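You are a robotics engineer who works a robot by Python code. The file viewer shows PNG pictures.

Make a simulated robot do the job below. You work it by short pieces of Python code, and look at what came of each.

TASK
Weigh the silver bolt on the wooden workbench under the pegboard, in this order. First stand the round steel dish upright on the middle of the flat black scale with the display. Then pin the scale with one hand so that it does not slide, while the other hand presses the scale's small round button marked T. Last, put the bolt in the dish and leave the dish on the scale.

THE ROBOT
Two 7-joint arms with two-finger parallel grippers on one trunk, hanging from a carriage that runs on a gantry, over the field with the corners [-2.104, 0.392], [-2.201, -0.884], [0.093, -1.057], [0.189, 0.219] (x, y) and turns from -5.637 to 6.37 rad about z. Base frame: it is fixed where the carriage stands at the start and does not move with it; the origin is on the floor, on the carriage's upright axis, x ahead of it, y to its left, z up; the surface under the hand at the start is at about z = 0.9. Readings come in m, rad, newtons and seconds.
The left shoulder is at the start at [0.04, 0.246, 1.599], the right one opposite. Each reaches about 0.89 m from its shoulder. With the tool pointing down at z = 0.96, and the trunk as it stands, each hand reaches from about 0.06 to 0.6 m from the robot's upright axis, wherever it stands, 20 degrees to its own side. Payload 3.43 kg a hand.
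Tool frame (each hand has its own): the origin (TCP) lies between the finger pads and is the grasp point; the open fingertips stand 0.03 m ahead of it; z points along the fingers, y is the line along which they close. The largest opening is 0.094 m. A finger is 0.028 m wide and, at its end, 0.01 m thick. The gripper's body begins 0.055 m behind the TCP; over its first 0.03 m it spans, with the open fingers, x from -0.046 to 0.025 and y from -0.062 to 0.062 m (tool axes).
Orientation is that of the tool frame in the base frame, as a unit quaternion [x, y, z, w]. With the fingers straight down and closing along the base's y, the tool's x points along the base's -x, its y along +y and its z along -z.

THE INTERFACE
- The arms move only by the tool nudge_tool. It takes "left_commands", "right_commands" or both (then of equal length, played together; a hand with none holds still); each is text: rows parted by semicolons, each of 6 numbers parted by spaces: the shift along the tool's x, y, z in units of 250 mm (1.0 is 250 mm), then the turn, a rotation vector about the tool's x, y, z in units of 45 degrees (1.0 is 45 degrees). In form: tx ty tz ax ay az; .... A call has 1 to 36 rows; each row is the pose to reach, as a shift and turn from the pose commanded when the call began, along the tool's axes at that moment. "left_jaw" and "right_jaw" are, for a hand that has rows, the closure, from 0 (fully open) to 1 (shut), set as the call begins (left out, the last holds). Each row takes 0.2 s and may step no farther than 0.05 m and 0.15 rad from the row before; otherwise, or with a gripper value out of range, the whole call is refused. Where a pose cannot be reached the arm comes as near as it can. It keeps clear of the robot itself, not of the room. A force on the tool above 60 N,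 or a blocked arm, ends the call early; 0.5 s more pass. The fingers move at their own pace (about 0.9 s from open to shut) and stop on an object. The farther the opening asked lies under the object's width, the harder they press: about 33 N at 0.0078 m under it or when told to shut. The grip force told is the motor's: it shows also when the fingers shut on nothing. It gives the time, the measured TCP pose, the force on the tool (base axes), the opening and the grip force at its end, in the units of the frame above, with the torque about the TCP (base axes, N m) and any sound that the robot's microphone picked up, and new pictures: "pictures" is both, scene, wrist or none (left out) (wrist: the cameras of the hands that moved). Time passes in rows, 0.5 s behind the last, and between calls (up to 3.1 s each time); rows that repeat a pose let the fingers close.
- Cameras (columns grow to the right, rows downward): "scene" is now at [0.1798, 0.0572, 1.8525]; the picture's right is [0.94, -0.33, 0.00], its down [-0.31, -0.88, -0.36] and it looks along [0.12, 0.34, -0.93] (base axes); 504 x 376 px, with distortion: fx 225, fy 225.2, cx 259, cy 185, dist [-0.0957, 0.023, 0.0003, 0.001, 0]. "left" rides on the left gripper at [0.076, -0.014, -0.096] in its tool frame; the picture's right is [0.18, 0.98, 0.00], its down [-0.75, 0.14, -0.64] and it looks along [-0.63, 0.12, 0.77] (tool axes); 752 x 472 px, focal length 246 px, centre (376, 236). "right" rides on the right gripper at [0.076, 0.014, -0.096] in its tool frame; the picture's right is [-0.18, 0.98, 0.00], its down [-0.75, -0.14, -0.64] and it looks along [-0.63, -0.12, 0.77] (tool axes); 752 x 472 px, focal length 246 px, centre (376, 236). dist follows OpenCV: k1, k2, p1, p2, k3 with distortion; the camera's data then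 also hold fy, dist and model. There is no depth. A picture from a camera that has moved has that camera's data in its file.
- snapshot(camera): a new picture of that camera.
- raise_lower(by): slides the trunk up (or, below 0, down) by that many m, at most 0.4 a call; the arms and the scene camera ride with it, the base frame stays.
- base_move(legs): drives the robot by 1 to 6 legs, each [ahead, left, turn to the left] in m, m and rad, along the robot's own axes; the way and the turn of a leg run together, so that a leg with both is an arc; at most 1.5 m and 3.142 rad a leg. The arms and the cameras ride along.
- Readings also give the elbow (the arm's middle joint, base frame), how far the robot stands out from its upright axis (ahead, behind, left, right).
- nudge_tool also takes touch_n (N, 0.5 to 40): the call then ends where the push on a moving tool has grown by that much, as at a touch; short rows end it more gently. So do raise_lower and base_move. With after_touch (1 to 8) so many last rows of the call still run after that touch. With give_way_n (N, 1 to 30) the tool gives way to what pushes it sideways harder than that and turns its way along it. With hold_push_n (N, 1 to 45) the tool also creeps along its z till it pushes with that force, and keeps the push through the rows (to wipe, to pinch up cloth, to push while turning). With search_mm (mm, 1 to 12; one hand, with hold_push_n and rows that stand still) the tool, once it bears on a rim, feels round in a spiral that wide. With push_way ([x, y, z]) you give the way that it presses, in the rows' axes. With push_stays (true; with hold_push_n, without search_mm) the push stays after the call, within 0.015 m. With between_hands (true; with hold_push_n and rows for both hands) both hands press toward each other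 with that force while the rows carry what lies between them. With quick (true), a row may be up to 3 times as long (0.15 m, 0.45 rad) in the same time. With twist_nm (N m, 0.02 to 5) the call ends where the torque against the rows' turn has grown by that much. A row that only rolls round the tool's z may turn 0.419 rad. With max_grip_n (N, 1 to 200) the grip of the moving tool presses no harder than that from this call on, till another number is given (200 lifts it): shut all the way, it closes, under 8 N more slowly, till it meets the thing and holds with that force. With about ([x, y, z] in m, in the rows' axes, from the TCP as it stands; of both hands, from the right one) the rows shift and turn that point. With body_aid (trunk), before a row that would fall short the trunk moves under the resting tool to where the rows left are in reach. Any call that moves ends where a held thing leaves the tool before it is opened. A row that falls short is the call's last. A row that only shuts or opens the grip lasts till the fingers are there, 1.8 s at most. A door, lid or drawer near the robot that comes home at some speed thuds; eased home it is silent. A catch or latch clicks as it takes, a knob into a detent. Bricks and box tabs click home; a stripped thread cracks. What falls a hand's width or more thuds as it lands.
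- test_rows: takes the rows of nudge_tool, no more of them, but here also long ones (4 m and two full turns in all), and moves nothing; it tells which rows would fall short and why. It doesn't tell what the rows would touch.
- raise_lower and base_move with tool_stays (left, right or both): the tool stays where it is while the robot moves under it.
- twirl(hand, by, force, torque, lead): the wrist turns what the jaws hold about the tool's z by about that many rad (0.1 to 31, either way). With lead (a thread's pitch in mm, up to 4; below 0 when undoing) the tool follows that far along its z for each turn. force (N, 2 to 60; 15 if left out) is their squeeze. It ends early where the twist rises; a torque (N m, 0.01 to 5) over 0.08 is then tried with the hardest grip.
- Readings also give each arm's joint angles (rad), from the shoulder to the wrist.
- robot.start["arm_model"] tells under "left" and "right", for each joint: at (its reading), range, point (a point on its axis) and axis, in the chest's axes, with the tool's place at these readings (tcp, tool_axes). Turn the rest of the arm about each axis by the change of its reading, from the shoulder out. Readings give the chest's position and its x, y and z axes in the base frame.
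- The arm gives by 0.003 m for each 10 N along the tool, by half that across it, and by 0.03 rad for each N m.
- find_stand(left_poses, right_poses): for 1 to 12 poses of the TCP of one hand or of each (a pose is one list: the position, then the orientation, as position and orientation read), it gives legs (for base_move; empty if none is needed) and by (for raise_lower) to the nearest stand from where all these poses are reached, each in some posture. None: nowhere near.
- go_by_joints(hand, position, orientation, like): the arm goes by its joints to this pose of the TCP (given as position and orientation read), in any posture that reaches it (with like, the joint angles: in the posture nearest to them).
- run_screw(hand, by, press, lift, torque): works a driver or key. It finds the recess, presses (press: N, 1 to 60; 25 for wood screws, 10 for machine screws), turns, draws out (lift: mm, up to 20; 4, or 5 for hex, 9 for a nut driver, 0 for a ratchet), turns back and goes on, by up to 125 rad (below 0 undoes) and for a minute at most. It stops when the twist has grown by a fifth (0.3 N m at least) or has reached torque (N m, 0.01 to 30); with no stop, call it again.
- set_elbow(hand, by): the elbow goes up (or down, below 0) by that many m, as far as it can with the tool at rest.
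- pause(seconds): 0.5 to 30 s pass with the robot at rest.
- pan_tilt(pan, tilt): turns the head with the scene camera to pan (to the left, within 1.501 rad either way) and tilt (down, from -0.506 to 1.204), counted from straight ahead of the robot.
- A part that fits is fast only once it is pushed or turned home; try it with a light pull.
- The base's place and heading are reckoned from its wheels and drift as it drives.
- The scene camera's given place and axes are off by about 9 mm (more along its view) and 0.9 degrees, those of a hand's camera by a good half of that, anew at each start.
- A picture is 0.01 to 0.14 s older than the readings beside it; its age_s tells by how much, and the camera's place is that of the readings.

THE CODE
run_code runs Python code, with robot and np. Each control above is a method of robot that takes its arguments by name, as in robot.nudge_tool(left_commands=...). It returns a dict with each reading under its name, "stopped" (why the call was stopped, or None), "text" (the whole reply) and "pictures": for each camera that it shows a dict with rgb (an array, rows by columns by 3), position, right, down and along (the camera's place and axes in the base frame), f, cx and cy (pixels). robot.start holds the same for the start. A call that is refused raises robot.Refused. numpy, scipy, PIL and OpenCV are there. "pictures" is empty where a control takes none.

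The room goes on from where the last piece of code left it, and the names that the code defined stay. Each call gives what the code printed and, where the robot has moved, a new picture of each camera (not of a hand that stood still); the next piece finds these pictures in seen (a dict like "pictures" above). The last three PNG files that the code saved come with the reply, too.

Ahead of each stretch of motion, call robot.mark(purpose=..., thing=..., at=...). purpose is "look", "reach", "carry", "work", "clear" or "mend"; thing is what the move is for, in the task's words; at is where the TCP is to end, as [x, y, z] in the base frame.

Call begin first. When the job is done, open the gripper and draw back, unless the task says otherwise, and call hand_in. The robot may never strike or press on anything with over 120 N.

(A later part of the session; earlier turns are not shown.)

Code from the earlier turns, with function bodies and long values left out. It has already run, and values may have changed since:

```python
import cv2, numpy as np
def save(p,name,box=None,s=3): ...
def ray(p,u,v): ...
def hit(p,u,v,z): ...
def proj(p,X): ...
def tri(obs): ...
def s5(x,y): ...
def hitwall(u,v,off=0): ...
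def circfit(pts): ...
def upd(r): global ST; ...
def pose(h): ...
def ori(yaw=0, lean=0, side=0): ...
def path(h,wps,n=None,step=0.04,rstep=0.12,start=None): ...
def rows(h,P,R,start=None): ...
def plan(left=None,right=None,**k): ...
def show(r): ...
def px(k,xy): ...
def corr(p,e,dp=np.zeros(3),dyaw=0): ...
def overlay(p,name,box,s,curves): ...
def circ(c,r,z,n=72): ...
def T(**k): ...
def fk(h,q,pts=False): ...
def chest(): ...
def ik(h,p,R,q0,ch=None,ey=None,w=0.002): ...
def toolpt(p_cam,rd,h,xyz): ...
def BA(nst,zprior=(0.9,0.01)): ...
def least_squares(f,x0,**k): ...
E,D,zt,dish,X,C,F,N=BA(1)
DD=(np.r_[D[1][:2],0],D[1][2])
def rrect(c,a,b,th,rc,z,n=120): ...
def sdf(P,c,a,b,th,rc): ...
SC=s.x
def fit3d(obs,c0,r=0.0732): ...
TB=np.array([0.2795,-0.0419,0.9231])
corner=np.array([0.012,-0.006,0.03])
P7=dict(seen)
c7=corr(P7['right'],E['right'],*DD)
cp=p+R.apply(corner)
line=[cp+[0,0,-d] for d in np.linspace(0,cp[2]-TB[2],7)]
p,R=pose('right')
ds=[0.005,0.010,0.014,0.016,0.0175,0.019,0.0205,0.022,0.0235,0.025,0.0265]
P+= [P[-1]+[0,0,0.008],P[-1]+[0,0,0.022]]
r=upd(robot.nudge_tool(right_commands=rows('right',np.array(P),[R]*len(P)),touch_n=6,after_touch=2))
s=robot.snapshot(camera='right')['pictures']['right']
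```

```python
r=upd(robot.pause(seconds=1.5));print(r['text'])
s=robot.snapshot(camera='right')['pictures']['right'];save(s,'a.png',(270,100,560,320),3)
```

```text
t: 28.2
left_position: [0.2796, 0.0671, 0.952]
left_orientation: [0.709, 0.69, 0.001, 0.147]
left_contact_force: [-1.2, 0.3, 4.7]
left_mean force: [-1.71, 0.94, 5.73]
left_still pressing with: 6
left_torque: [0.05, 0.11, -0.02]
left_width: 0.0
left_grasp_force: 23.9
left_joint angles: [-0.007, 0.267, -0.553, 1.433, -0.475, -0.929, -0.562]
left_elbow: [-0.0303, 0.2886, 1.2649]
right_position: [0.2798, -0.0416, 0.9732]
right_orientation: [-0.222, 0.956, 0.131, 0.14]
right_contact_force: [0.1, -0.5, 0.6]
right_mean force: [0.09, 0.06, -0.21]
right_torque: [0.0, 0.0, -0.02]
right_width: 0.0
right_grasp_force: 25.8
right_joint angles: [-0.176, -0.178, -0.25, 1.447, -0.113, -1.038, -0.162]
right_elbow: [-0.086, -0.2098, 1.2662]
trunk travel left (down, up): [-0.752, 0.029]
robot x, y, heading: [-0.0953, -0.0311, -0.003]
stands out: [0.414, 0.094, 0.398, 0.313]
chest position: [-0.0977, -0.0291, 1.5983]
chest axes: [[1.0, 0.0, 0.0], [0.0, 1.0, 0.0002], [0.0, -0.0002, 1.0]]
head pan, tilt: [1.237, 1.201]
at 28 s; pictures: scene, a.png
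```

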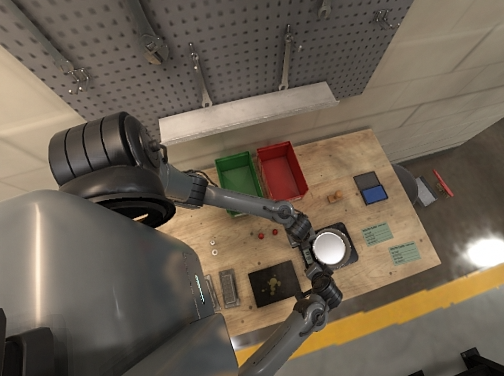

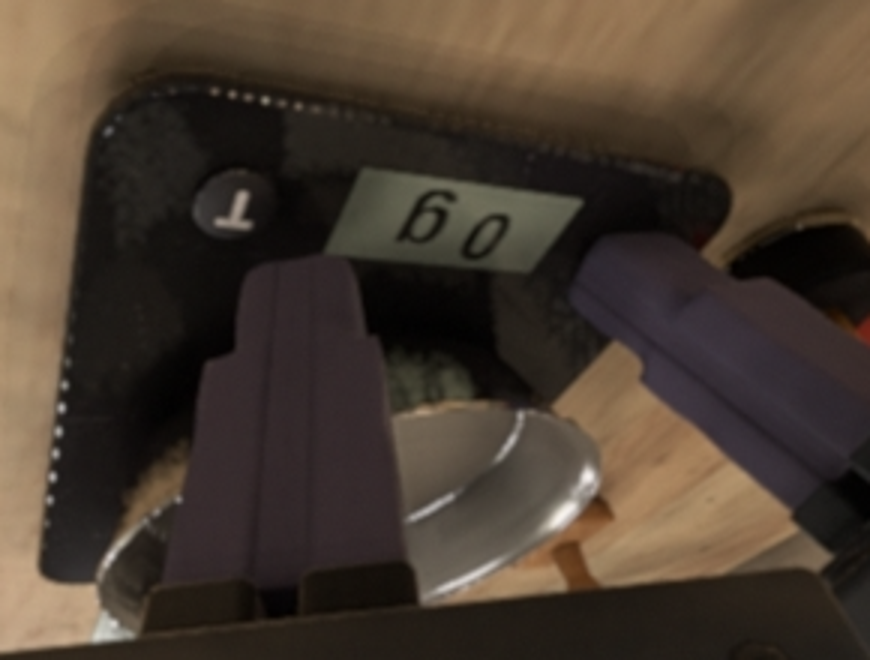

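```python
pl,Rl=pose('left');pr,Rr_=pose('right')
cm=plan(left=[(pl+[-0.004,0.004,0.05],Rl),([0.25,0.17,1.12],ori(-45,0,0))],right=[(pr+[-0.008,-0.01,0.04],Rr_),([0.30,-0.2,1.10],ori(0))],step=0.035)
t=robot.test_rows(**cm)['text'];print(t,cm['left_commands'].count(';')+1)
if t.startswith('every'):
    robot.mark(purpose='clear',thing='flat black scale',at=[0.25,0.17,1.12])
    r=upd(robot.nudge_tool(**cm,pictures='both'));print(r['text'])
    P8=r['pictures']
    if not r['stopped']:
        robot.mark(purpose='look',thing='silver bolt',at=[-0.25,0.17,1.12])
        r=upd(robot.base_move(legs=[[-0.5,0.0,0]]));print(r['text'])
```

```text
every row is in reach 11
t: 31.3
left_position: [0.2497, 0.1712, 1.1159]
left_orientation: [0.382, 0.924, -0.002, 0.001]
left_contact_force: [0.1, -0.8, -0.1]
left_torque: [-0.04, 0.0, -0.02]
left_width: 0.0
left_grasp_force: 24.3
left_joint angles: [-0.236, -0.061, -0.024, 2.012, -0.272, -1.785, -0.508]
left_elbow: [-0.1053, 0.1961, 1.2639]
right_position: [0.3, -0.1994, 1.1001]
right_orientation: [-0.002, 1.0, 0.001, -0.002]
right_contact_force: [-0.1, 0.0, -0.3]
right_torque: [0.01, -0.01, 0.01]
right_width: 0.0
right_grasp_force: 25.8
right_joint angles: [-0.065, 0.049, -0.271, 1.82, 0.185, -1.752, 0.087]
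right_elbow: [-0.0489, -0.2848, 1.261]
left joints allow a turn about the tool's z of: [1.222, 0.0]
right joints allow a turn about the tool's z of: [3.665, -2.967]
trunk travel left (down, up): [-0.752, 0.029]
robot x, y, heading: [-0.0953, -0.0311, -0.003]
stands out: [0.444, 0.094, 0.307, 0.314]
chest position: [-0.0969, -0.0299, 1.5989]
chest axes: [[1.0, 0.0, -0.0002], [0.0, 1.0, 0.0], [0.0002, 0.0, 1.0]]
head pan, tilt: [1.237, 1.201]
t: 34.4
left_position: [-0.2516, 0.1707, 1.116]
left_orientation: [0.382, 0.924, -0.003, 0.0]
left_contact_force: [-0.1, 0.4, 0.7]
left_torque: [0.02, 0.0, 0.04]
left_width: 0.0
left_grasp_force: 23.9
left_joint angles: [-0.234, -0.059, -0.026, 2.012, -0.272, -1.787, -0.506]
left_elbow: [-0.6051, 0.1949, 1.2621]
right_position: [-0.201, -0.1994, 1.1002]
right_orientation: [-0.002, 1.0, 0.001, -0.001]
right_contact_force: [0.6, -0.9, 0.5]
right_torque: [0.04, -0.01, -0.01]
right_width: 0.0
right_grasp_force: 25.8
right_joint angles: [-0.065, 0.051, -0.272, 1.82, 0.185, -1.752, 0.089]
right_elbow: [-0.5479, -0.2854, 1.2593]
trunk travel left (down, up): [-0.751, 0.03]
robot x, y, heading: [-0.5966, -0.0287, -0.002]
stands out: [0.444, 0.094, 0.307, 0.314]
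chest position: [-0.5991, -0.0302, 1.5976]
chest axes: [[1.0, 0.0, -0.0001], [0.0, 1.0, 0.0], [0.0001, 0.0, 1.0]]
head pan, tilt: [1.237, 1.201]
at 34 s; pictures: scene, right, left
```

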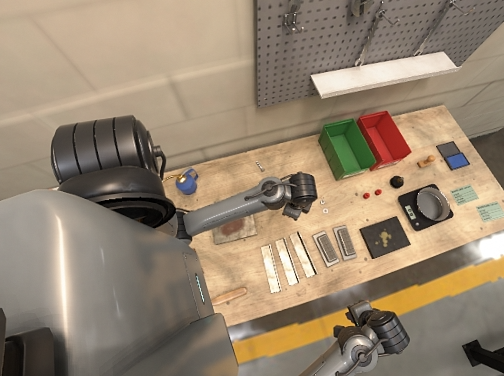

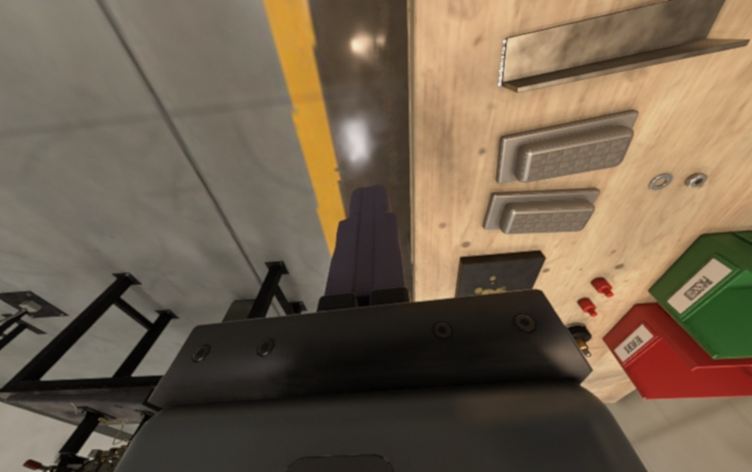

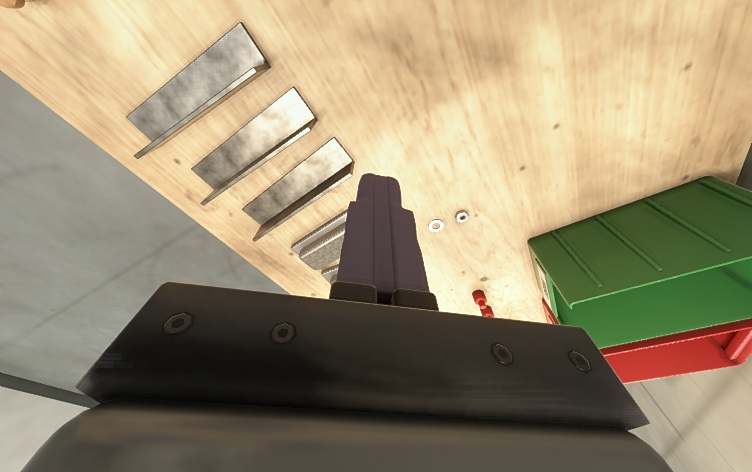

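```python
P9=dict(seen);c9=corr(P9['scene'],E['scene'],*DD)
save(P9['scene'],'a.png',(240,148,280,184),28)
save(P9['scene'],'b.png',(150,130,370,330),6)
print(hit(c9,260,166,0.912),hit(c9,186,183,0.93))
for uv in[(165,173),(260,150),(320,135)]: print(hit(c9,*uv,0.905))
save(P8['scene'],'c.png',(100,130,400,350),4)
```

```text
[-0.2606  0.4538  0.912 ] [-0.6008  0.4823  0.93  ]
[-0.6883  0.579   0.905 ]
[-0.2298  0.5369  0.905 ]
[0.0806 0.5147 0.905 ]
at 34 s; pictures: a.png, b.png, c.png
```

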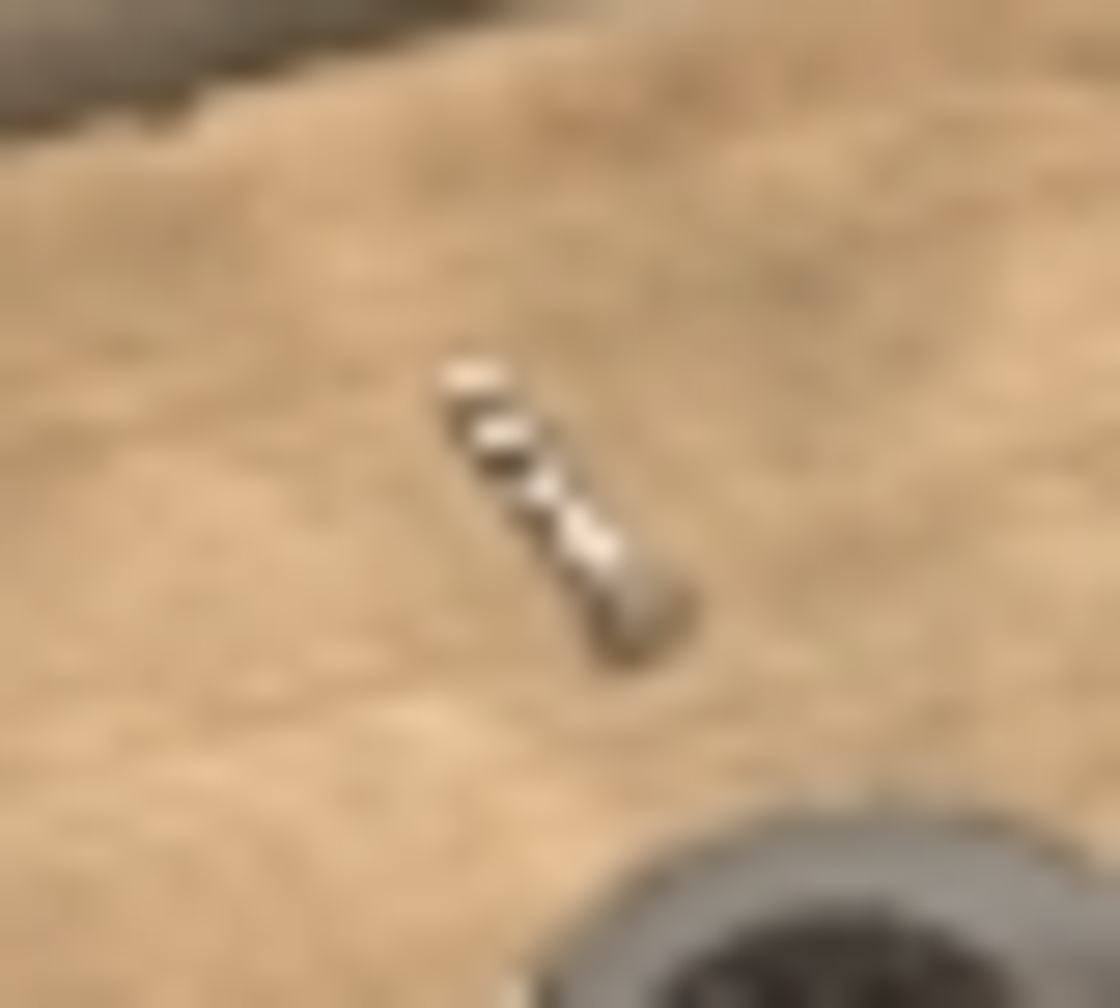

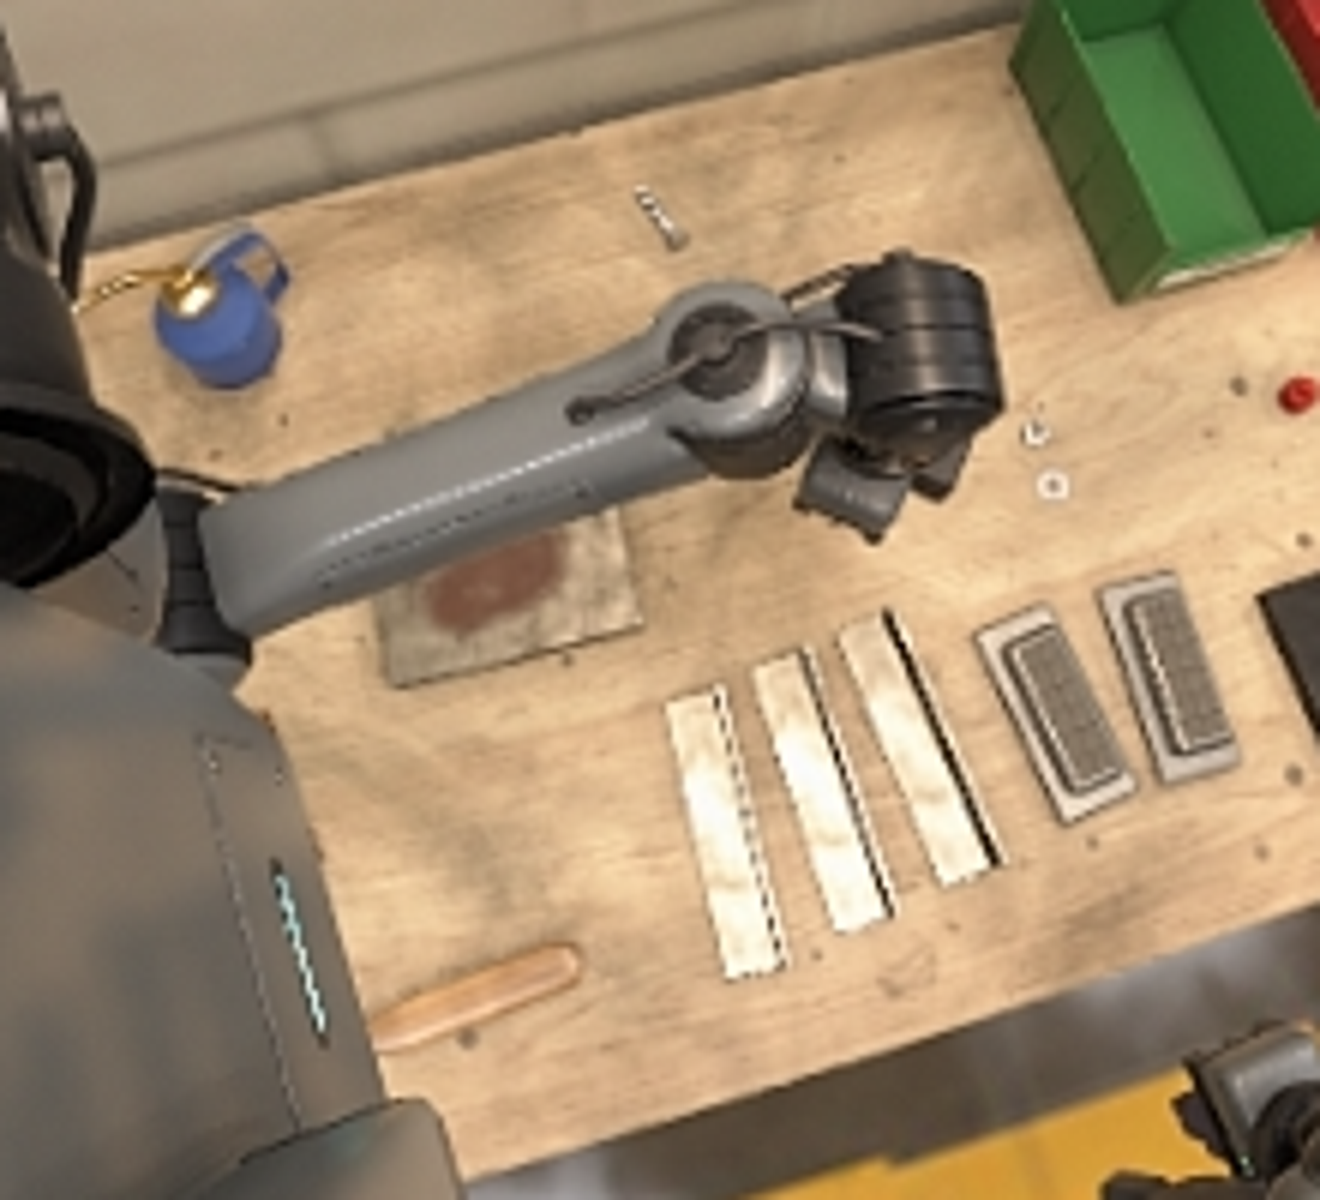

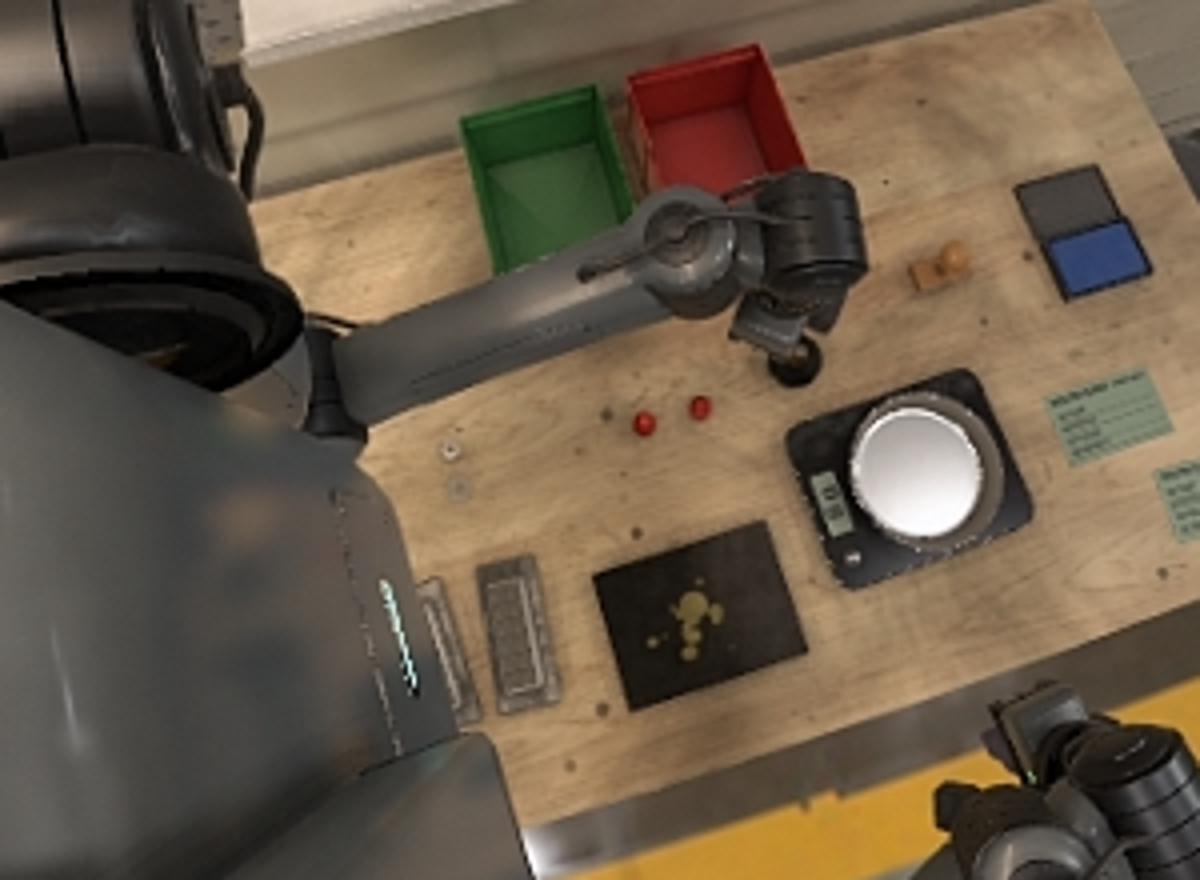

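```python
a=hit(c9,240+465/28,148+362/28,0.911);b=hit(c9,240+660/28,148+655/28,0.912)
print(a,b,np.linalg.norm(a-b));byaw=np.degrees(np.arctan2(*(a-b)[[1,0]]));print(byaw)
BG=b+(a-b)*0.42
Rb=ori(byaw,6,0)
pre=np.r_[BG[:2],0.94]+[0.0,-0.012,0.065]
print(ik('left',pre,Rb,np.array([0,0.4,0,1.6,0,-1.6,1.0])))
for wps in ([(pre,Rb)],[([-0.24,0.32,1.085],ori(30,3,0)),(pre,Rb)]):
    cm=plan(left=wps,step=0.035,rstep=0.14)
    print(robot.test_rows(**cm)['text'],cm['left_commands'].count(';')+1)
```

```text
[-0.2661  0.4844  0.911 ] [-0.2548  0.4225  0.912 ] 0.06291150870458169
100.37626300340932
(array([-0.1053,  0.0393,  0.4676,  1.5511,  0.1457, -1.4443,  1.1458]), np.float64(5.528142297018156e-06), array([-0.5669,  0.2434,  1.2585]))
every row is in reach 24
every row is in reach 24
at 34 s; pictures: scene
```

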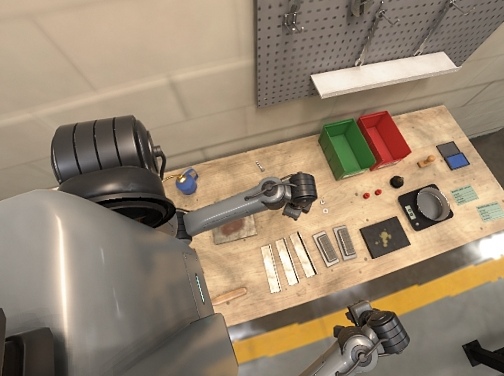

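```python
cm=plan(left=[(pre,Rb)],step=0.035,rstep=0.14)
robot.mark(purpose='reach',thing='silver bolt',at=[float(BG[0]),float(BG[1]),0.938])
r=upd(robot.nudge_tool(**cm,left_jaw=0.55));print(r['text'])
```

```text
t: 39.5
left_position: [-0.2581, 0.4373, 1.0062]
left_orientation: [0.767, -0.64, -0.04, -0.032]
left_contact_force: [-0.2, -0.2, 0.3]
left_torque: [-0.05, 0.01, -0.01]
left_width: 0.043
left_grasp_force: 0.2
left_joint angles: [-0.033, -0.002, 0.445, 1.506, 0.62, -1.422, 0.689]
left_elbow: [-0.5452, 0.228, 1.2605]
right_position: [-0.2013, -0.1992, 1.1002]
right_orientation: [-0.002, 1.0, 0.001, -0.001]
right_contact_force: [-0.1, -0.2, -0.1]
right_torque: [-0.01, 0.05, 0.01]
right_width: 0.0
right_grasp_force: 26.0
right_joint angles: [-0.065, 0.051, -0.272, 1.82, 0.185, -1.752, 0.089]
right_elbow: [-0.5479, -0.2854, 1.2593]
left joints allow a turn about the tool's z of: [6.283, -4.363]
trunk travel left (down, up): [-0.751, 0.03]
robot x, y, heading: [-0.597, -0.0287, -0.002]
stands out: [0.444, 0.094, 0.509, 0.314]
chest position: [-0.5995, -0.0301, 1.5976]
chest axes: [[1.0, 0.0, 0.0001], [0.0, 1.0, 0.0001], [-0.0001, -0.0001, 1.0]]
head pan, tilt: [1.237, 1.201]
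at 40 s; pictures: scene, left
```

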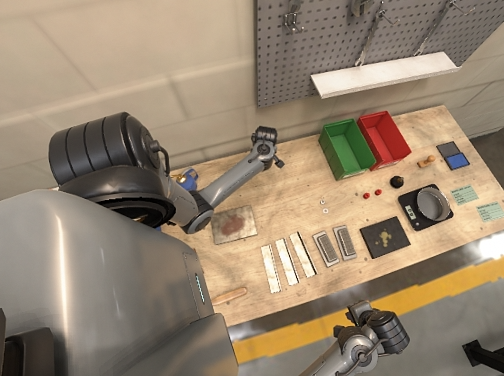

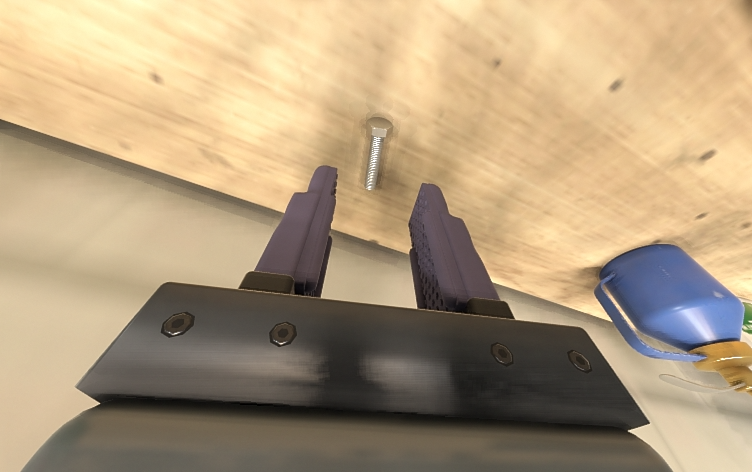

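```python
P10=dict(seen);c10=corr(P10['left'],E['left'],*DD)
save(P10['left'],'a.png',(335,100,425,205),11)
c9l=corr(P9['left'],E['left'],*DD)
# knots seen in both left views, for the bench height
for uv in [(556,126),(688,66),(521,168)]:
    w=hit(c9l,uv[0]+.5,uv[1]+.5,0.9035);print(uv,w,proj(c10,w))
for uv in [(157,78),(497,63),(616,86),(708,155)]:
    w=hit(c10,uv[0]+.5,uv[1]+.5,0.9035);print(uv,w,proj(c9l,w))
print('back edge',hit(c10,100,150,0.9035),hit(c10,380,246,0.9035))
```

```text
(556, 126) [-0.1187  0.3351  0.9035] [[ 112.1066 -287.7779]]
(688, 66) [-0.1063  0.4556  0.9035] [[156.59    77.8016]]
(521, 168) [-0.0877  0.2882  0.9035] [[-182.6844 -948.6547]]
(157, 78) [-0.1068  0.4559  0.9035] [[688.9089  65.8207]]
(497, 63) [-0.3096  0.3692  0.9035] [[ 561.0577 -136.4339]]
(616, 86) [-0.3906  0.3517  0.9035] [[ 502.071  -312.4348]]
(708, 155) [-0.5052  0.359   0.9035] [[  414.6718 -1026.7597]]
back edge [-0.0503  0.5313  0.9035] [-0.3037  0.5547  0.9035]
at 40 s; pictures: a.png
```

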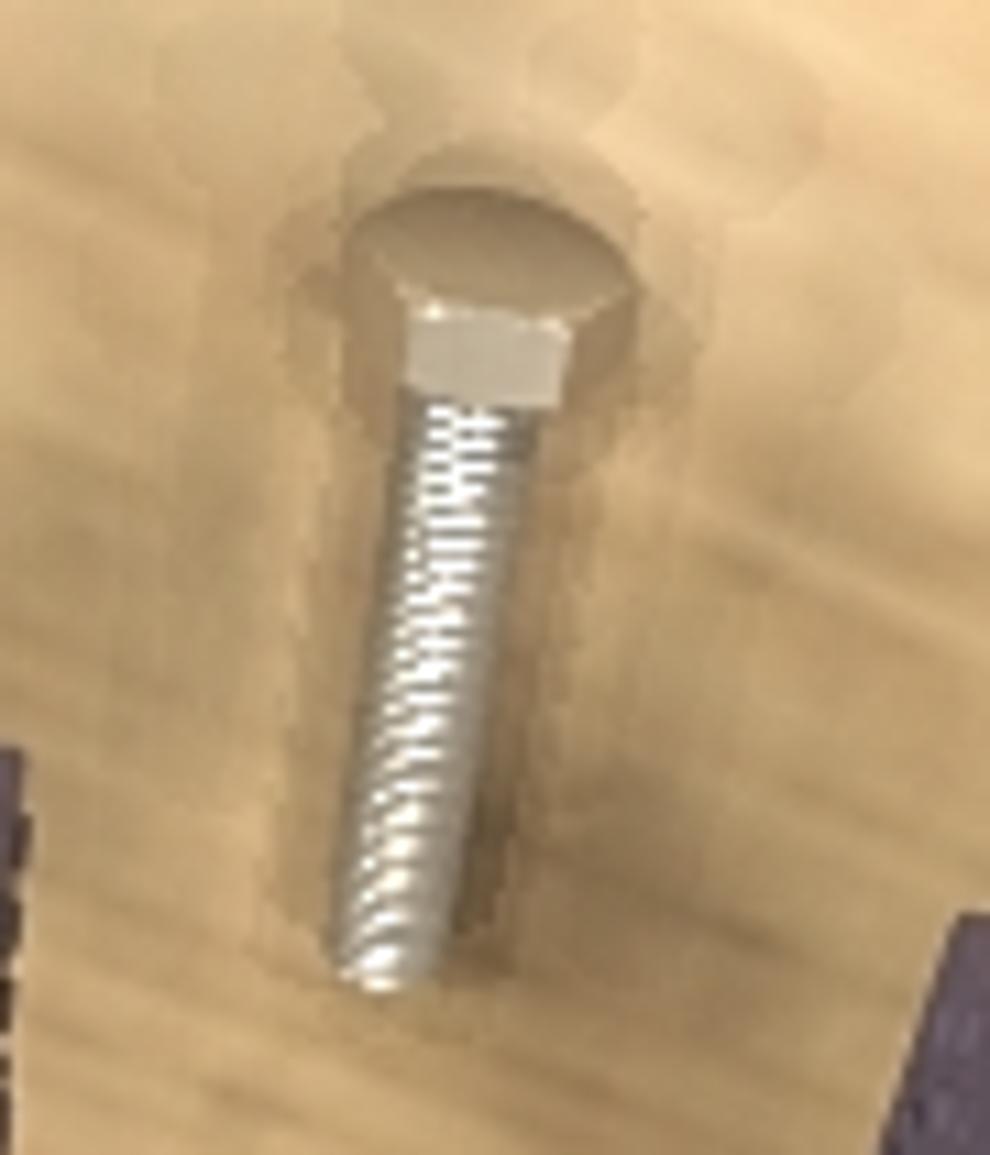

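```python
print(tri([(c9l,688.5,66.5),(c10,157.5,78.5)]))
f=lambda x,y,z:hit(c10,335+x/11,100+y/11,z)
zb=0.9035
hd=f(490,255,zb+0.0085);tip=f(385,955,zb+0.005);neck=f(472,400,zb+0.0075)
print(hd,neck,tip,np.linalg.norm(hd-tip))
print('shank dia',np.linalg.norm(f(362,700,zb+.006)-f(488,720,zb+.006)),'head',np.linalg.norm(f(343,260,zb+.008)-f(637,300,zb+.008)))
ax=(tip-hd)/np.linalg.norm(tip-hd);print(np.degrees(np.arctan2(ax[1],ax[0])))
```

```text
(array([-0.1057,  0.4566,  0.9022]), [0.0002, 0.0002])
[-0.2531  0.4266  0.912 ] [-0.2555  0.4361  0.911 ] [-0.2655  0.4811  0.9085] 0.056071780554797855
shank dia 0.009343038812398263 head 0.01908540632332497
102.79961210490407
at 40 s; pictures: none, as the robot has not moved
```

```python
BG=hd+ax*0.027;Rb=ori(102.8,2,0)
Gb=np.r_[BG[:2],0.9047]-Rb.apply([0,0,0.03]);print(Gb)
cm=plan(left=[(Gb+[0,-0.002,0.025],ori(102.5,3,0)),(Gb,Rb)],step=0.018)
print(robot.test_rows(**cm)['text'])
robot.mark(purpose='reach',thing='silver bolt',at=[float(x) for x in Gb])
r=upd(robot.nudge_tool(**cm,left_jaw=0.68));print(r['stopped'],r['left_position'],r['left_contact_force'],r['left_width'])
if not r['stopped'] and np.linalg.norm(r['left_contact_force'])<4:
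    r=upd(robot.nudge_tool(left_commands='0 0 0 0 0 0',left_jaw=1.0));print(r['text'])
```

```text
[-0.2588  0.4518  0.9347]
every row is in reach
None [-0.26, 0.4512, 0.9339] [1.0, -0.5, 0.2] 0.0297
t: 41.9
left_position: [-0.26, 0.4512, 0.9339]
left_orientation: [0.782, -0.623, -0.014, -0.013]
left_contact_force: [-0.3, 1.3, -0.4]
left_mean force: [-0.01, -0.16, -0.17]
left_torque: [-0.03, 0.01, 0.02]
left_width: 0.0084
left_grasp_force: 32.4
left_joint angles: [0.119, -0.054, 0.716, 1.208, 0.442, -1.21, 0.668]
left_elbow: [-0.4996, 0.2212, 1.2646]
right_position: [-0.2014, -0.1993, 1.1002]
right_orientation: [-0.002, 1.0, 0.001, -0.001]
right_contact_force: [0.3, -0.1, 0.2]
right_mean force: [-0.37, -0.25, -0.01]
right_torque: [-0.01, -0.01, -0.02]
right_width: 0.0
right_grasp_force: 25.5
right_joint angles: [-0.065, 0.051, -0.272, 1.82, 0.185, -1.752, 0.089]
right_elbow: [-0.5479, -0.2854, 1.2593]
left joints allow a turn about the tool's z of: [6.283, -4.189]
trunk travel left (down, up): [-0.751, 0.03]
robot x, y, heading: [-0.597, -0.0287, -0.002]
stands out: [0.444, 0.094, 0.529, 0.314]
chest position: [-0.5995, -0.0302, 1.5976]
chest axes: [[1.0, 0.0, 0.0], [0.0, 1.0, 0.0], [0.0, 0.0, 1.0]]
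head pan, tilt: [1.237, 1.201]
at 42 s; pictures: scene, left
```

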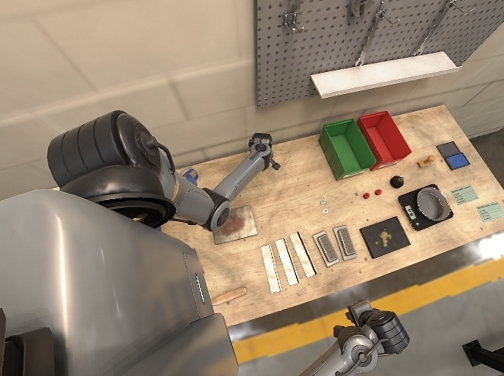

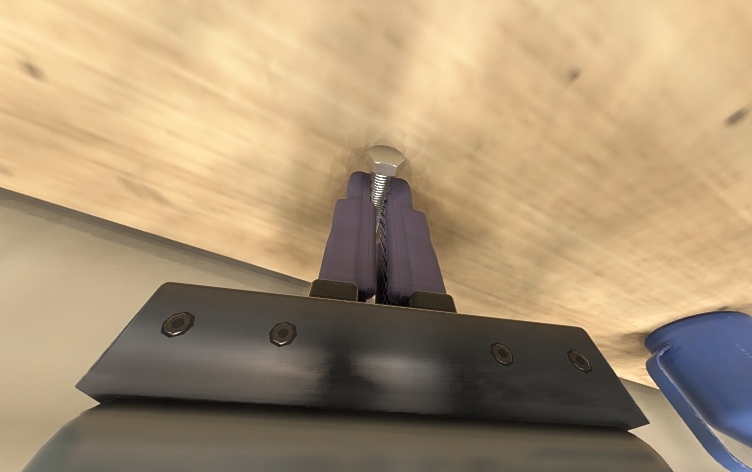

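```python
p,R=pose('left')
ok=None
for yw in (40,20,0,-20):
    w=[(p+[0,-0.012,0.06],ori(100,2,0)),([-0.22,0.26,1.06],ori((100+yw)/2,0,0)),([-0.21,0.01,1.05],ori(yw))]
    cm=plan(left=w,step=0.04,rstep=0.13);t=robot.test_rows(**cm)['text']
    t2=robot.test_rows(**plan(left=w+[([-0.21,0.01,0.955],ori(yw))],step=0.04,rstep=0.13))['text']
    print(yw,cm['left_commands'].count(';')+1,t[:120],'|',t2[:120])
    if t.startswith('every') and t2.startswith('every'): ok=yw;break
if ok is not None:
    robot.mark(purpose='carry',thing='silver bolt',at=[0.372,0.009,0.956])
    r=upd(robot.nudge_tool(**cm));print(r['text'])
    if not r['stopped'] and r['left_width']>0.006 and r['stands out'][2]<0.41:
        r=upd(robot.base_move(legs=[[0.582,0,0]]));print(r['text'])
```

```text
40 17 every row is in reach | every row is in reach
t: 45.8
left_position: [-0.2104, 0.0094, 1.052]
left_orientation: [-0.343, 0.939, 0.0, 0.001]
left_contact_force: [-0.3, 0.3, -0.7]
left_torque: [-0.01, -0.01, 0.0]
left_width: 0.0085
left_grasp_force: 33.2
left_joint angles: [0.054, -0.021, -0.635, 1.545, 0.475, -1.602, 0.86]
left_elbow: [-0.5138, 0.1933, 1.2623]
right_position: [-0.2014, -0.1993, 1.1002]
right_orientation: [-0.002, 1.0, 0.001, -0.001]
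right_contact_force: [-0.3, 0.4, -0.2]
right_torque: [0.01, -0.01, -0.02]
right_width: 0.0
right_grasp_force: 25.6
right_joint angles: [-0.065, 0.051, -0.272, 1.82, 0.185, -1.752, 0.089]
right_elbow: [-0.5479, -0.2854, 1.2593]
left joints allow a turn about the tool's z of: [5.411, -2.094]
trunk travel left (down, up): [-0.751, 0.03]
robot x, y, heading: [-0.597, -0.0287, -0.002]
stands out: [0.444, 0.094, 0.314, 0.314]
chest position: [-0.5995, -0.0302, 1.5976]
chest axes: [[1.0, 0.0, 0.0], [0.0, 1.0, 0.0], [0.0, 0.0, 1.0]]
head pan, tilt: [1.237, 1.201]
t: 49.2
left_position: [0.3748, 0.0097, 1.0515]
left_orientation: [-0.343, 0.939, 0.0, 0.001]
left_contact_force: [0.4, -0.6, -0.6]
left_torque: [-0.04, 0.02, -0.03]
left_width: 0.0085
left_grasp_force: 33.3
left_joint angles: [0.054, -0.021, -0.635, 1.545, 0.476, -1.602, 0.86]
left_elbow: [0.0658, 0.1916, 1.2617]
right_position: [0.3837, -0.199, 1.1011]
right_orientation: [-0.002, 1.0, 0.001, -0.002]
right_contact_force: [0.1, 0.1, 0.0]
right_torque: [0.0, 0.0, -0.01]
right_width: 0.0
right_grasp_force: 25.5
right_joint angles: [-0.065, 0.049, -0.272, 1.82, 0.185, -1.752, 0.089]
right_elbow: [0.0323, -0.2869, 1.2577]
trunk travel left (down, up): [-0.751, 0.03]
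robot x, y, heading: [-0.0121, -0.0271, 0.002]
stands out: [0.444, 0.094, 0.314, 0.314]
chest position: [-0.0143, -0.0296, 1.599]
chest axes: [[1.0, 0.0, -0.0002], [0.0, 1.0, 0.0], [0.0002, 0.0, 1.0]]
head pan, tilt: [1.237, 1.201]
at 49 s; pictures: scene, right, left
```

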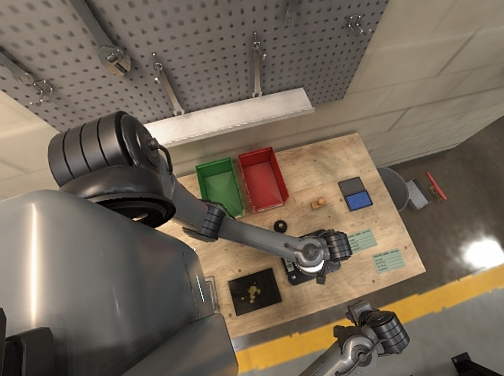

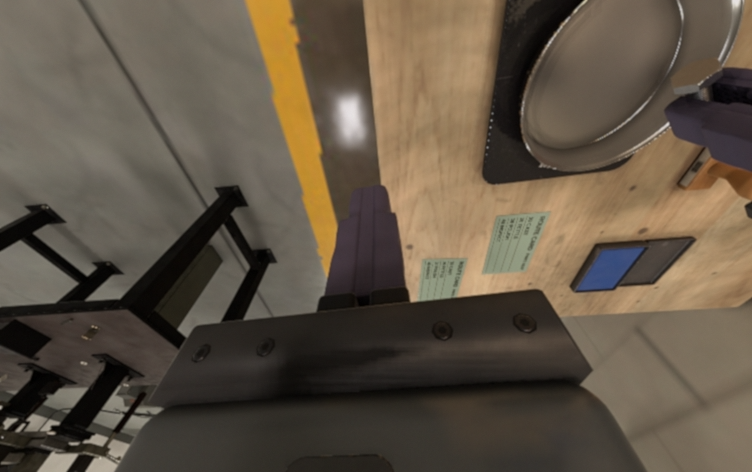

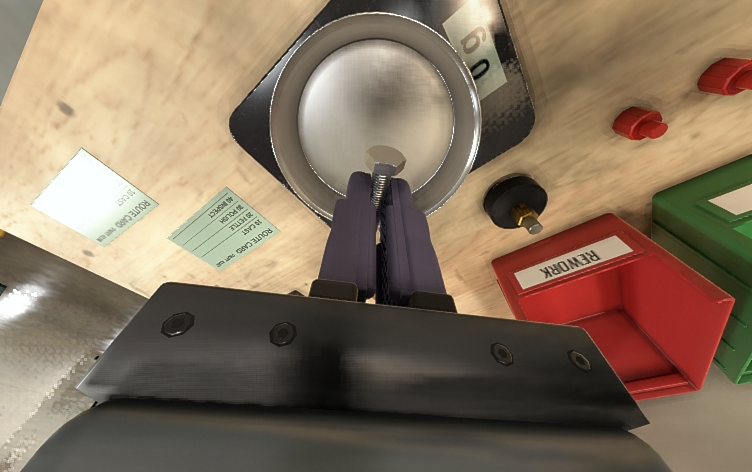

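```python
P11=dict(seen);c11=corr(P11['left'],E['left'],*DD)
cc=circfit([hit(c11,u,v,0.962) for u,v in [(271,115),(375,12),(481,120),(300,42),(450,42),(300,192),(440,208)]]);print(cc)
p,R=pose('left')
tg=np.r_[cc[0],0.965]
assert np.linalg.norm(tg[:2]-p[:2])<0.02
robot.mark(purpose='carry',thing='silver bolt',at=[float(tg[0]),float(tg[1]),0.955])
r=upd(robot.nudge_tool(**plan(left=[(tg,R)],step=0.025)));print(r['stopped'],r['left_position'],r['left_contact_force'])
p,R=pose('left')
P=np.array([p+[0,0,-0.0018*i] for i in range(1,10)])
r=upd(robot.nudge_tool(left_commands=rows('left',P,[R]*len(P)),touch_n=2.0));print(r['text'])
```

```text
(array([0.3729, 0.0068]), np.float64(0.07391047324607236), np.float64(0.0008806711965059561))
None [0.3731, 0.0063, 0.967] [-1.5, 0.2, 6.1]
t: 51.5
left_position: [0.3721, 0.0056, 0.967]
left_orientation: [-0.343, 0.939, 0.0, 0.004]
left_contact_force: [-0.1, -0.3, -0.3]
left_torque: [0.01, -0.01, 0.0]
left_width: 0.0084
left_grasp_force: 33.3
left_joint angles: [0.04, -0.124, -0.52, 1.258, 0.41, -1.332, 0.829]
left_elbow: [0.0669, 0.1625, 1.2613]
right_position: [0.3832, -0.1997, 1.1006]
right_orientation: [-0.002, 1.0, 0.001, -0.002]
right_contact_force: [-0.1, 0.0, -0.3]
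right_torque: [-0.01, 0.01, -0.02]
right_width: 0.0
right_grasp_force: 25.7
right_joint angles: [-0.065, 0.051, -0.272, 1.82, 0.185, -1.752, 0.089]
right_elbow: [0.0352, -0.2846, 1.2573]
left joints allow a turn about the tool's z of: [6.283, -0.175]
trunk travel left (down, up): [-0.751, 0.03]
robot x, y, heading: [-0.0117, -0.0271, 0.002]
stands out: [0.444, 0.094, 0.31, 0.314]
chest position: [-0.0128, -0.0307, 1.5989]
chest axes: [[1.0, -0.0001, 0.0], [0.0001, 1.0, 0.0], [0.0, 0.0, 1.0]]
head pan, tilt: [1.237, 1.201]
stopped in row 2 (left hand): the force on the tool changed by as much as was asked; the commanded pose now lies on the row's line, as far along as the tool got
at 51 s; pictures: scene, left
```

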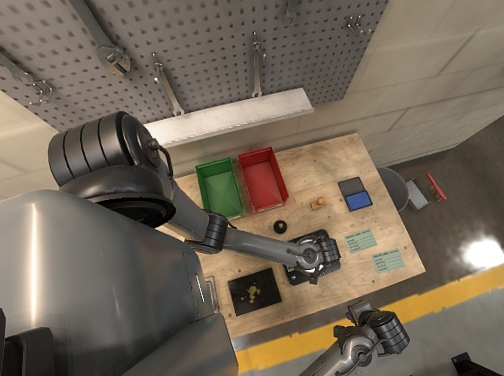

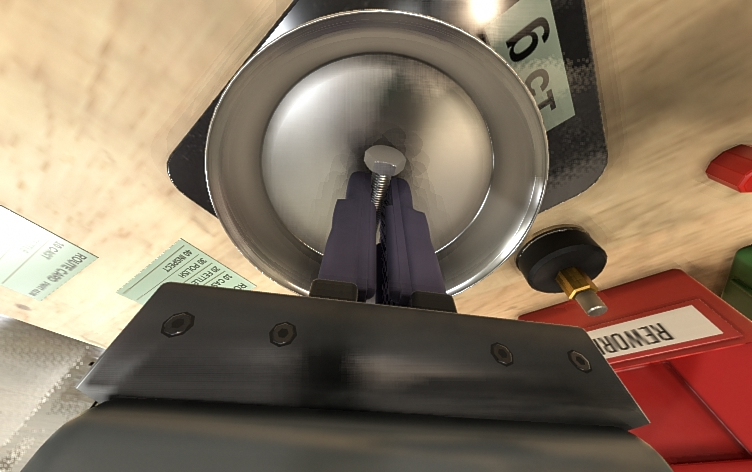

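```python
p,R=pose('left')
robot.mark(purpose='clear',thing='silver bolt',at=[0.33,0.14,1.10])
r=upd(robot.nudge_tool(left_commands='0 0 0 0 0 0',left_jaw=0.62));print(r['stopped'],r['left_width'],r['left_contact_force'])
cm=plan(left=[(p+[0,0,0.055],R),([0.36,0.13,1.10],ori(0))],right=[([0.36,-0.2,1.10],ori(0))],step=0.03)
cm=plan(left=[(p+[0,0,0.055],R),([0.33,0.14,1.10],ori(10))],step=0.03)
t=robot.test_rows(**cm)['text'];print(t)
if t.startswith('every'):
    r=upd(robot.nudge_tool(**cm));print(r['text'])
```

```text
None 0.0354 [-0.8, -0.2, 0.2]
every row is in reach
t: 54.5
left_position: [0.3308, 0.143, 1.0994]
left_orientation: [-0.087, 0.996, -0.003, -0.005]
left_contact_force: [-0.1, -0.4, 1.0]
left_torque: [0.02, -0.06, 0.03]
left_width: 0.0354
left_grasp_force: 0.0
left_joint angles: [-0.204, 0.103, -0.311, 1.962, 0.243, -1.749, 0.26]
left_elbow: [-0.0134, 0.2415, 1.2583]
right_position: [0.3831, -0.1997, 1.1005]
right_orientation: [-0.002, 1.0, 0.001, -0.002]
right_contact_force: [-0.1, -0.2, -0.7]
right_torque: [0.02, 0.02, 0.04]
right_width: 0.0
right_grasp_force: 25.7
right_joint angles: [-0.065, 0.049, -0.272, 1.82, 0.185, -1.752, 0.089]
right_elbow: [0.0352, -0.2846, 1.2573]
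left joints allow a turn about the tool's z of: [2.967, -3.316]
trunk travel left (down, up): [-0.751, 0.03]
robot x, y, heading: [-0.0117, -0.0271, 0.002]
stands out: [0.444, 0.094, 0.334, 0.314]
chest position: [-0.0128, -0.0307, 1.599]
chest axes: [[1.0, 0.0, -0.0001], [0.0, 1.0, 0.0], [0.0001, 0.0, 1.0]]
head pan, tilt: [1.237, 1.201]
at 54 s; pictures: scene, left
```

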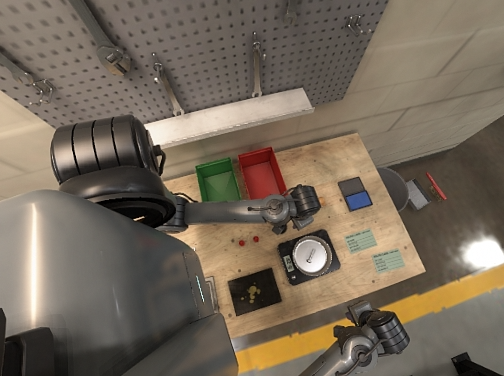

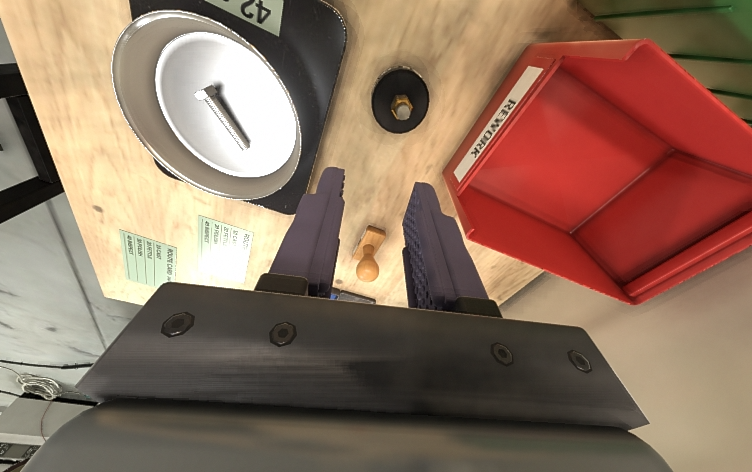

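```python
robot.mark(purpose='clear',thing='silver bolt',at=[0.331,0.143,1.10])
r=upd(robot.nudge_tool(left_commands='0 0 0 0 0 0',right_commands='0 0 0 0 0 0',left_jaw=0.0,right_jaw=0.0,pictures='both'));print(r['stopped'],r['left_width'],r['right_width'])
Pe=r['pictures'];ce=corr(Pe['left'],E['left'],*DD)
overlay(ce,'a.png',(90,0,450,240),4,[(rrect(SC[:2],*SC[2:],0.9215),'red'),(circ([0.372,0.009],0.0732,0.962),'cyan')])
save(Pe['scene'],'b.png',(180,120,440,340),5)
```

```text
None 0.0936 0.0935
at 56 s; pictures: scene, right, left, a.png, b.png
```

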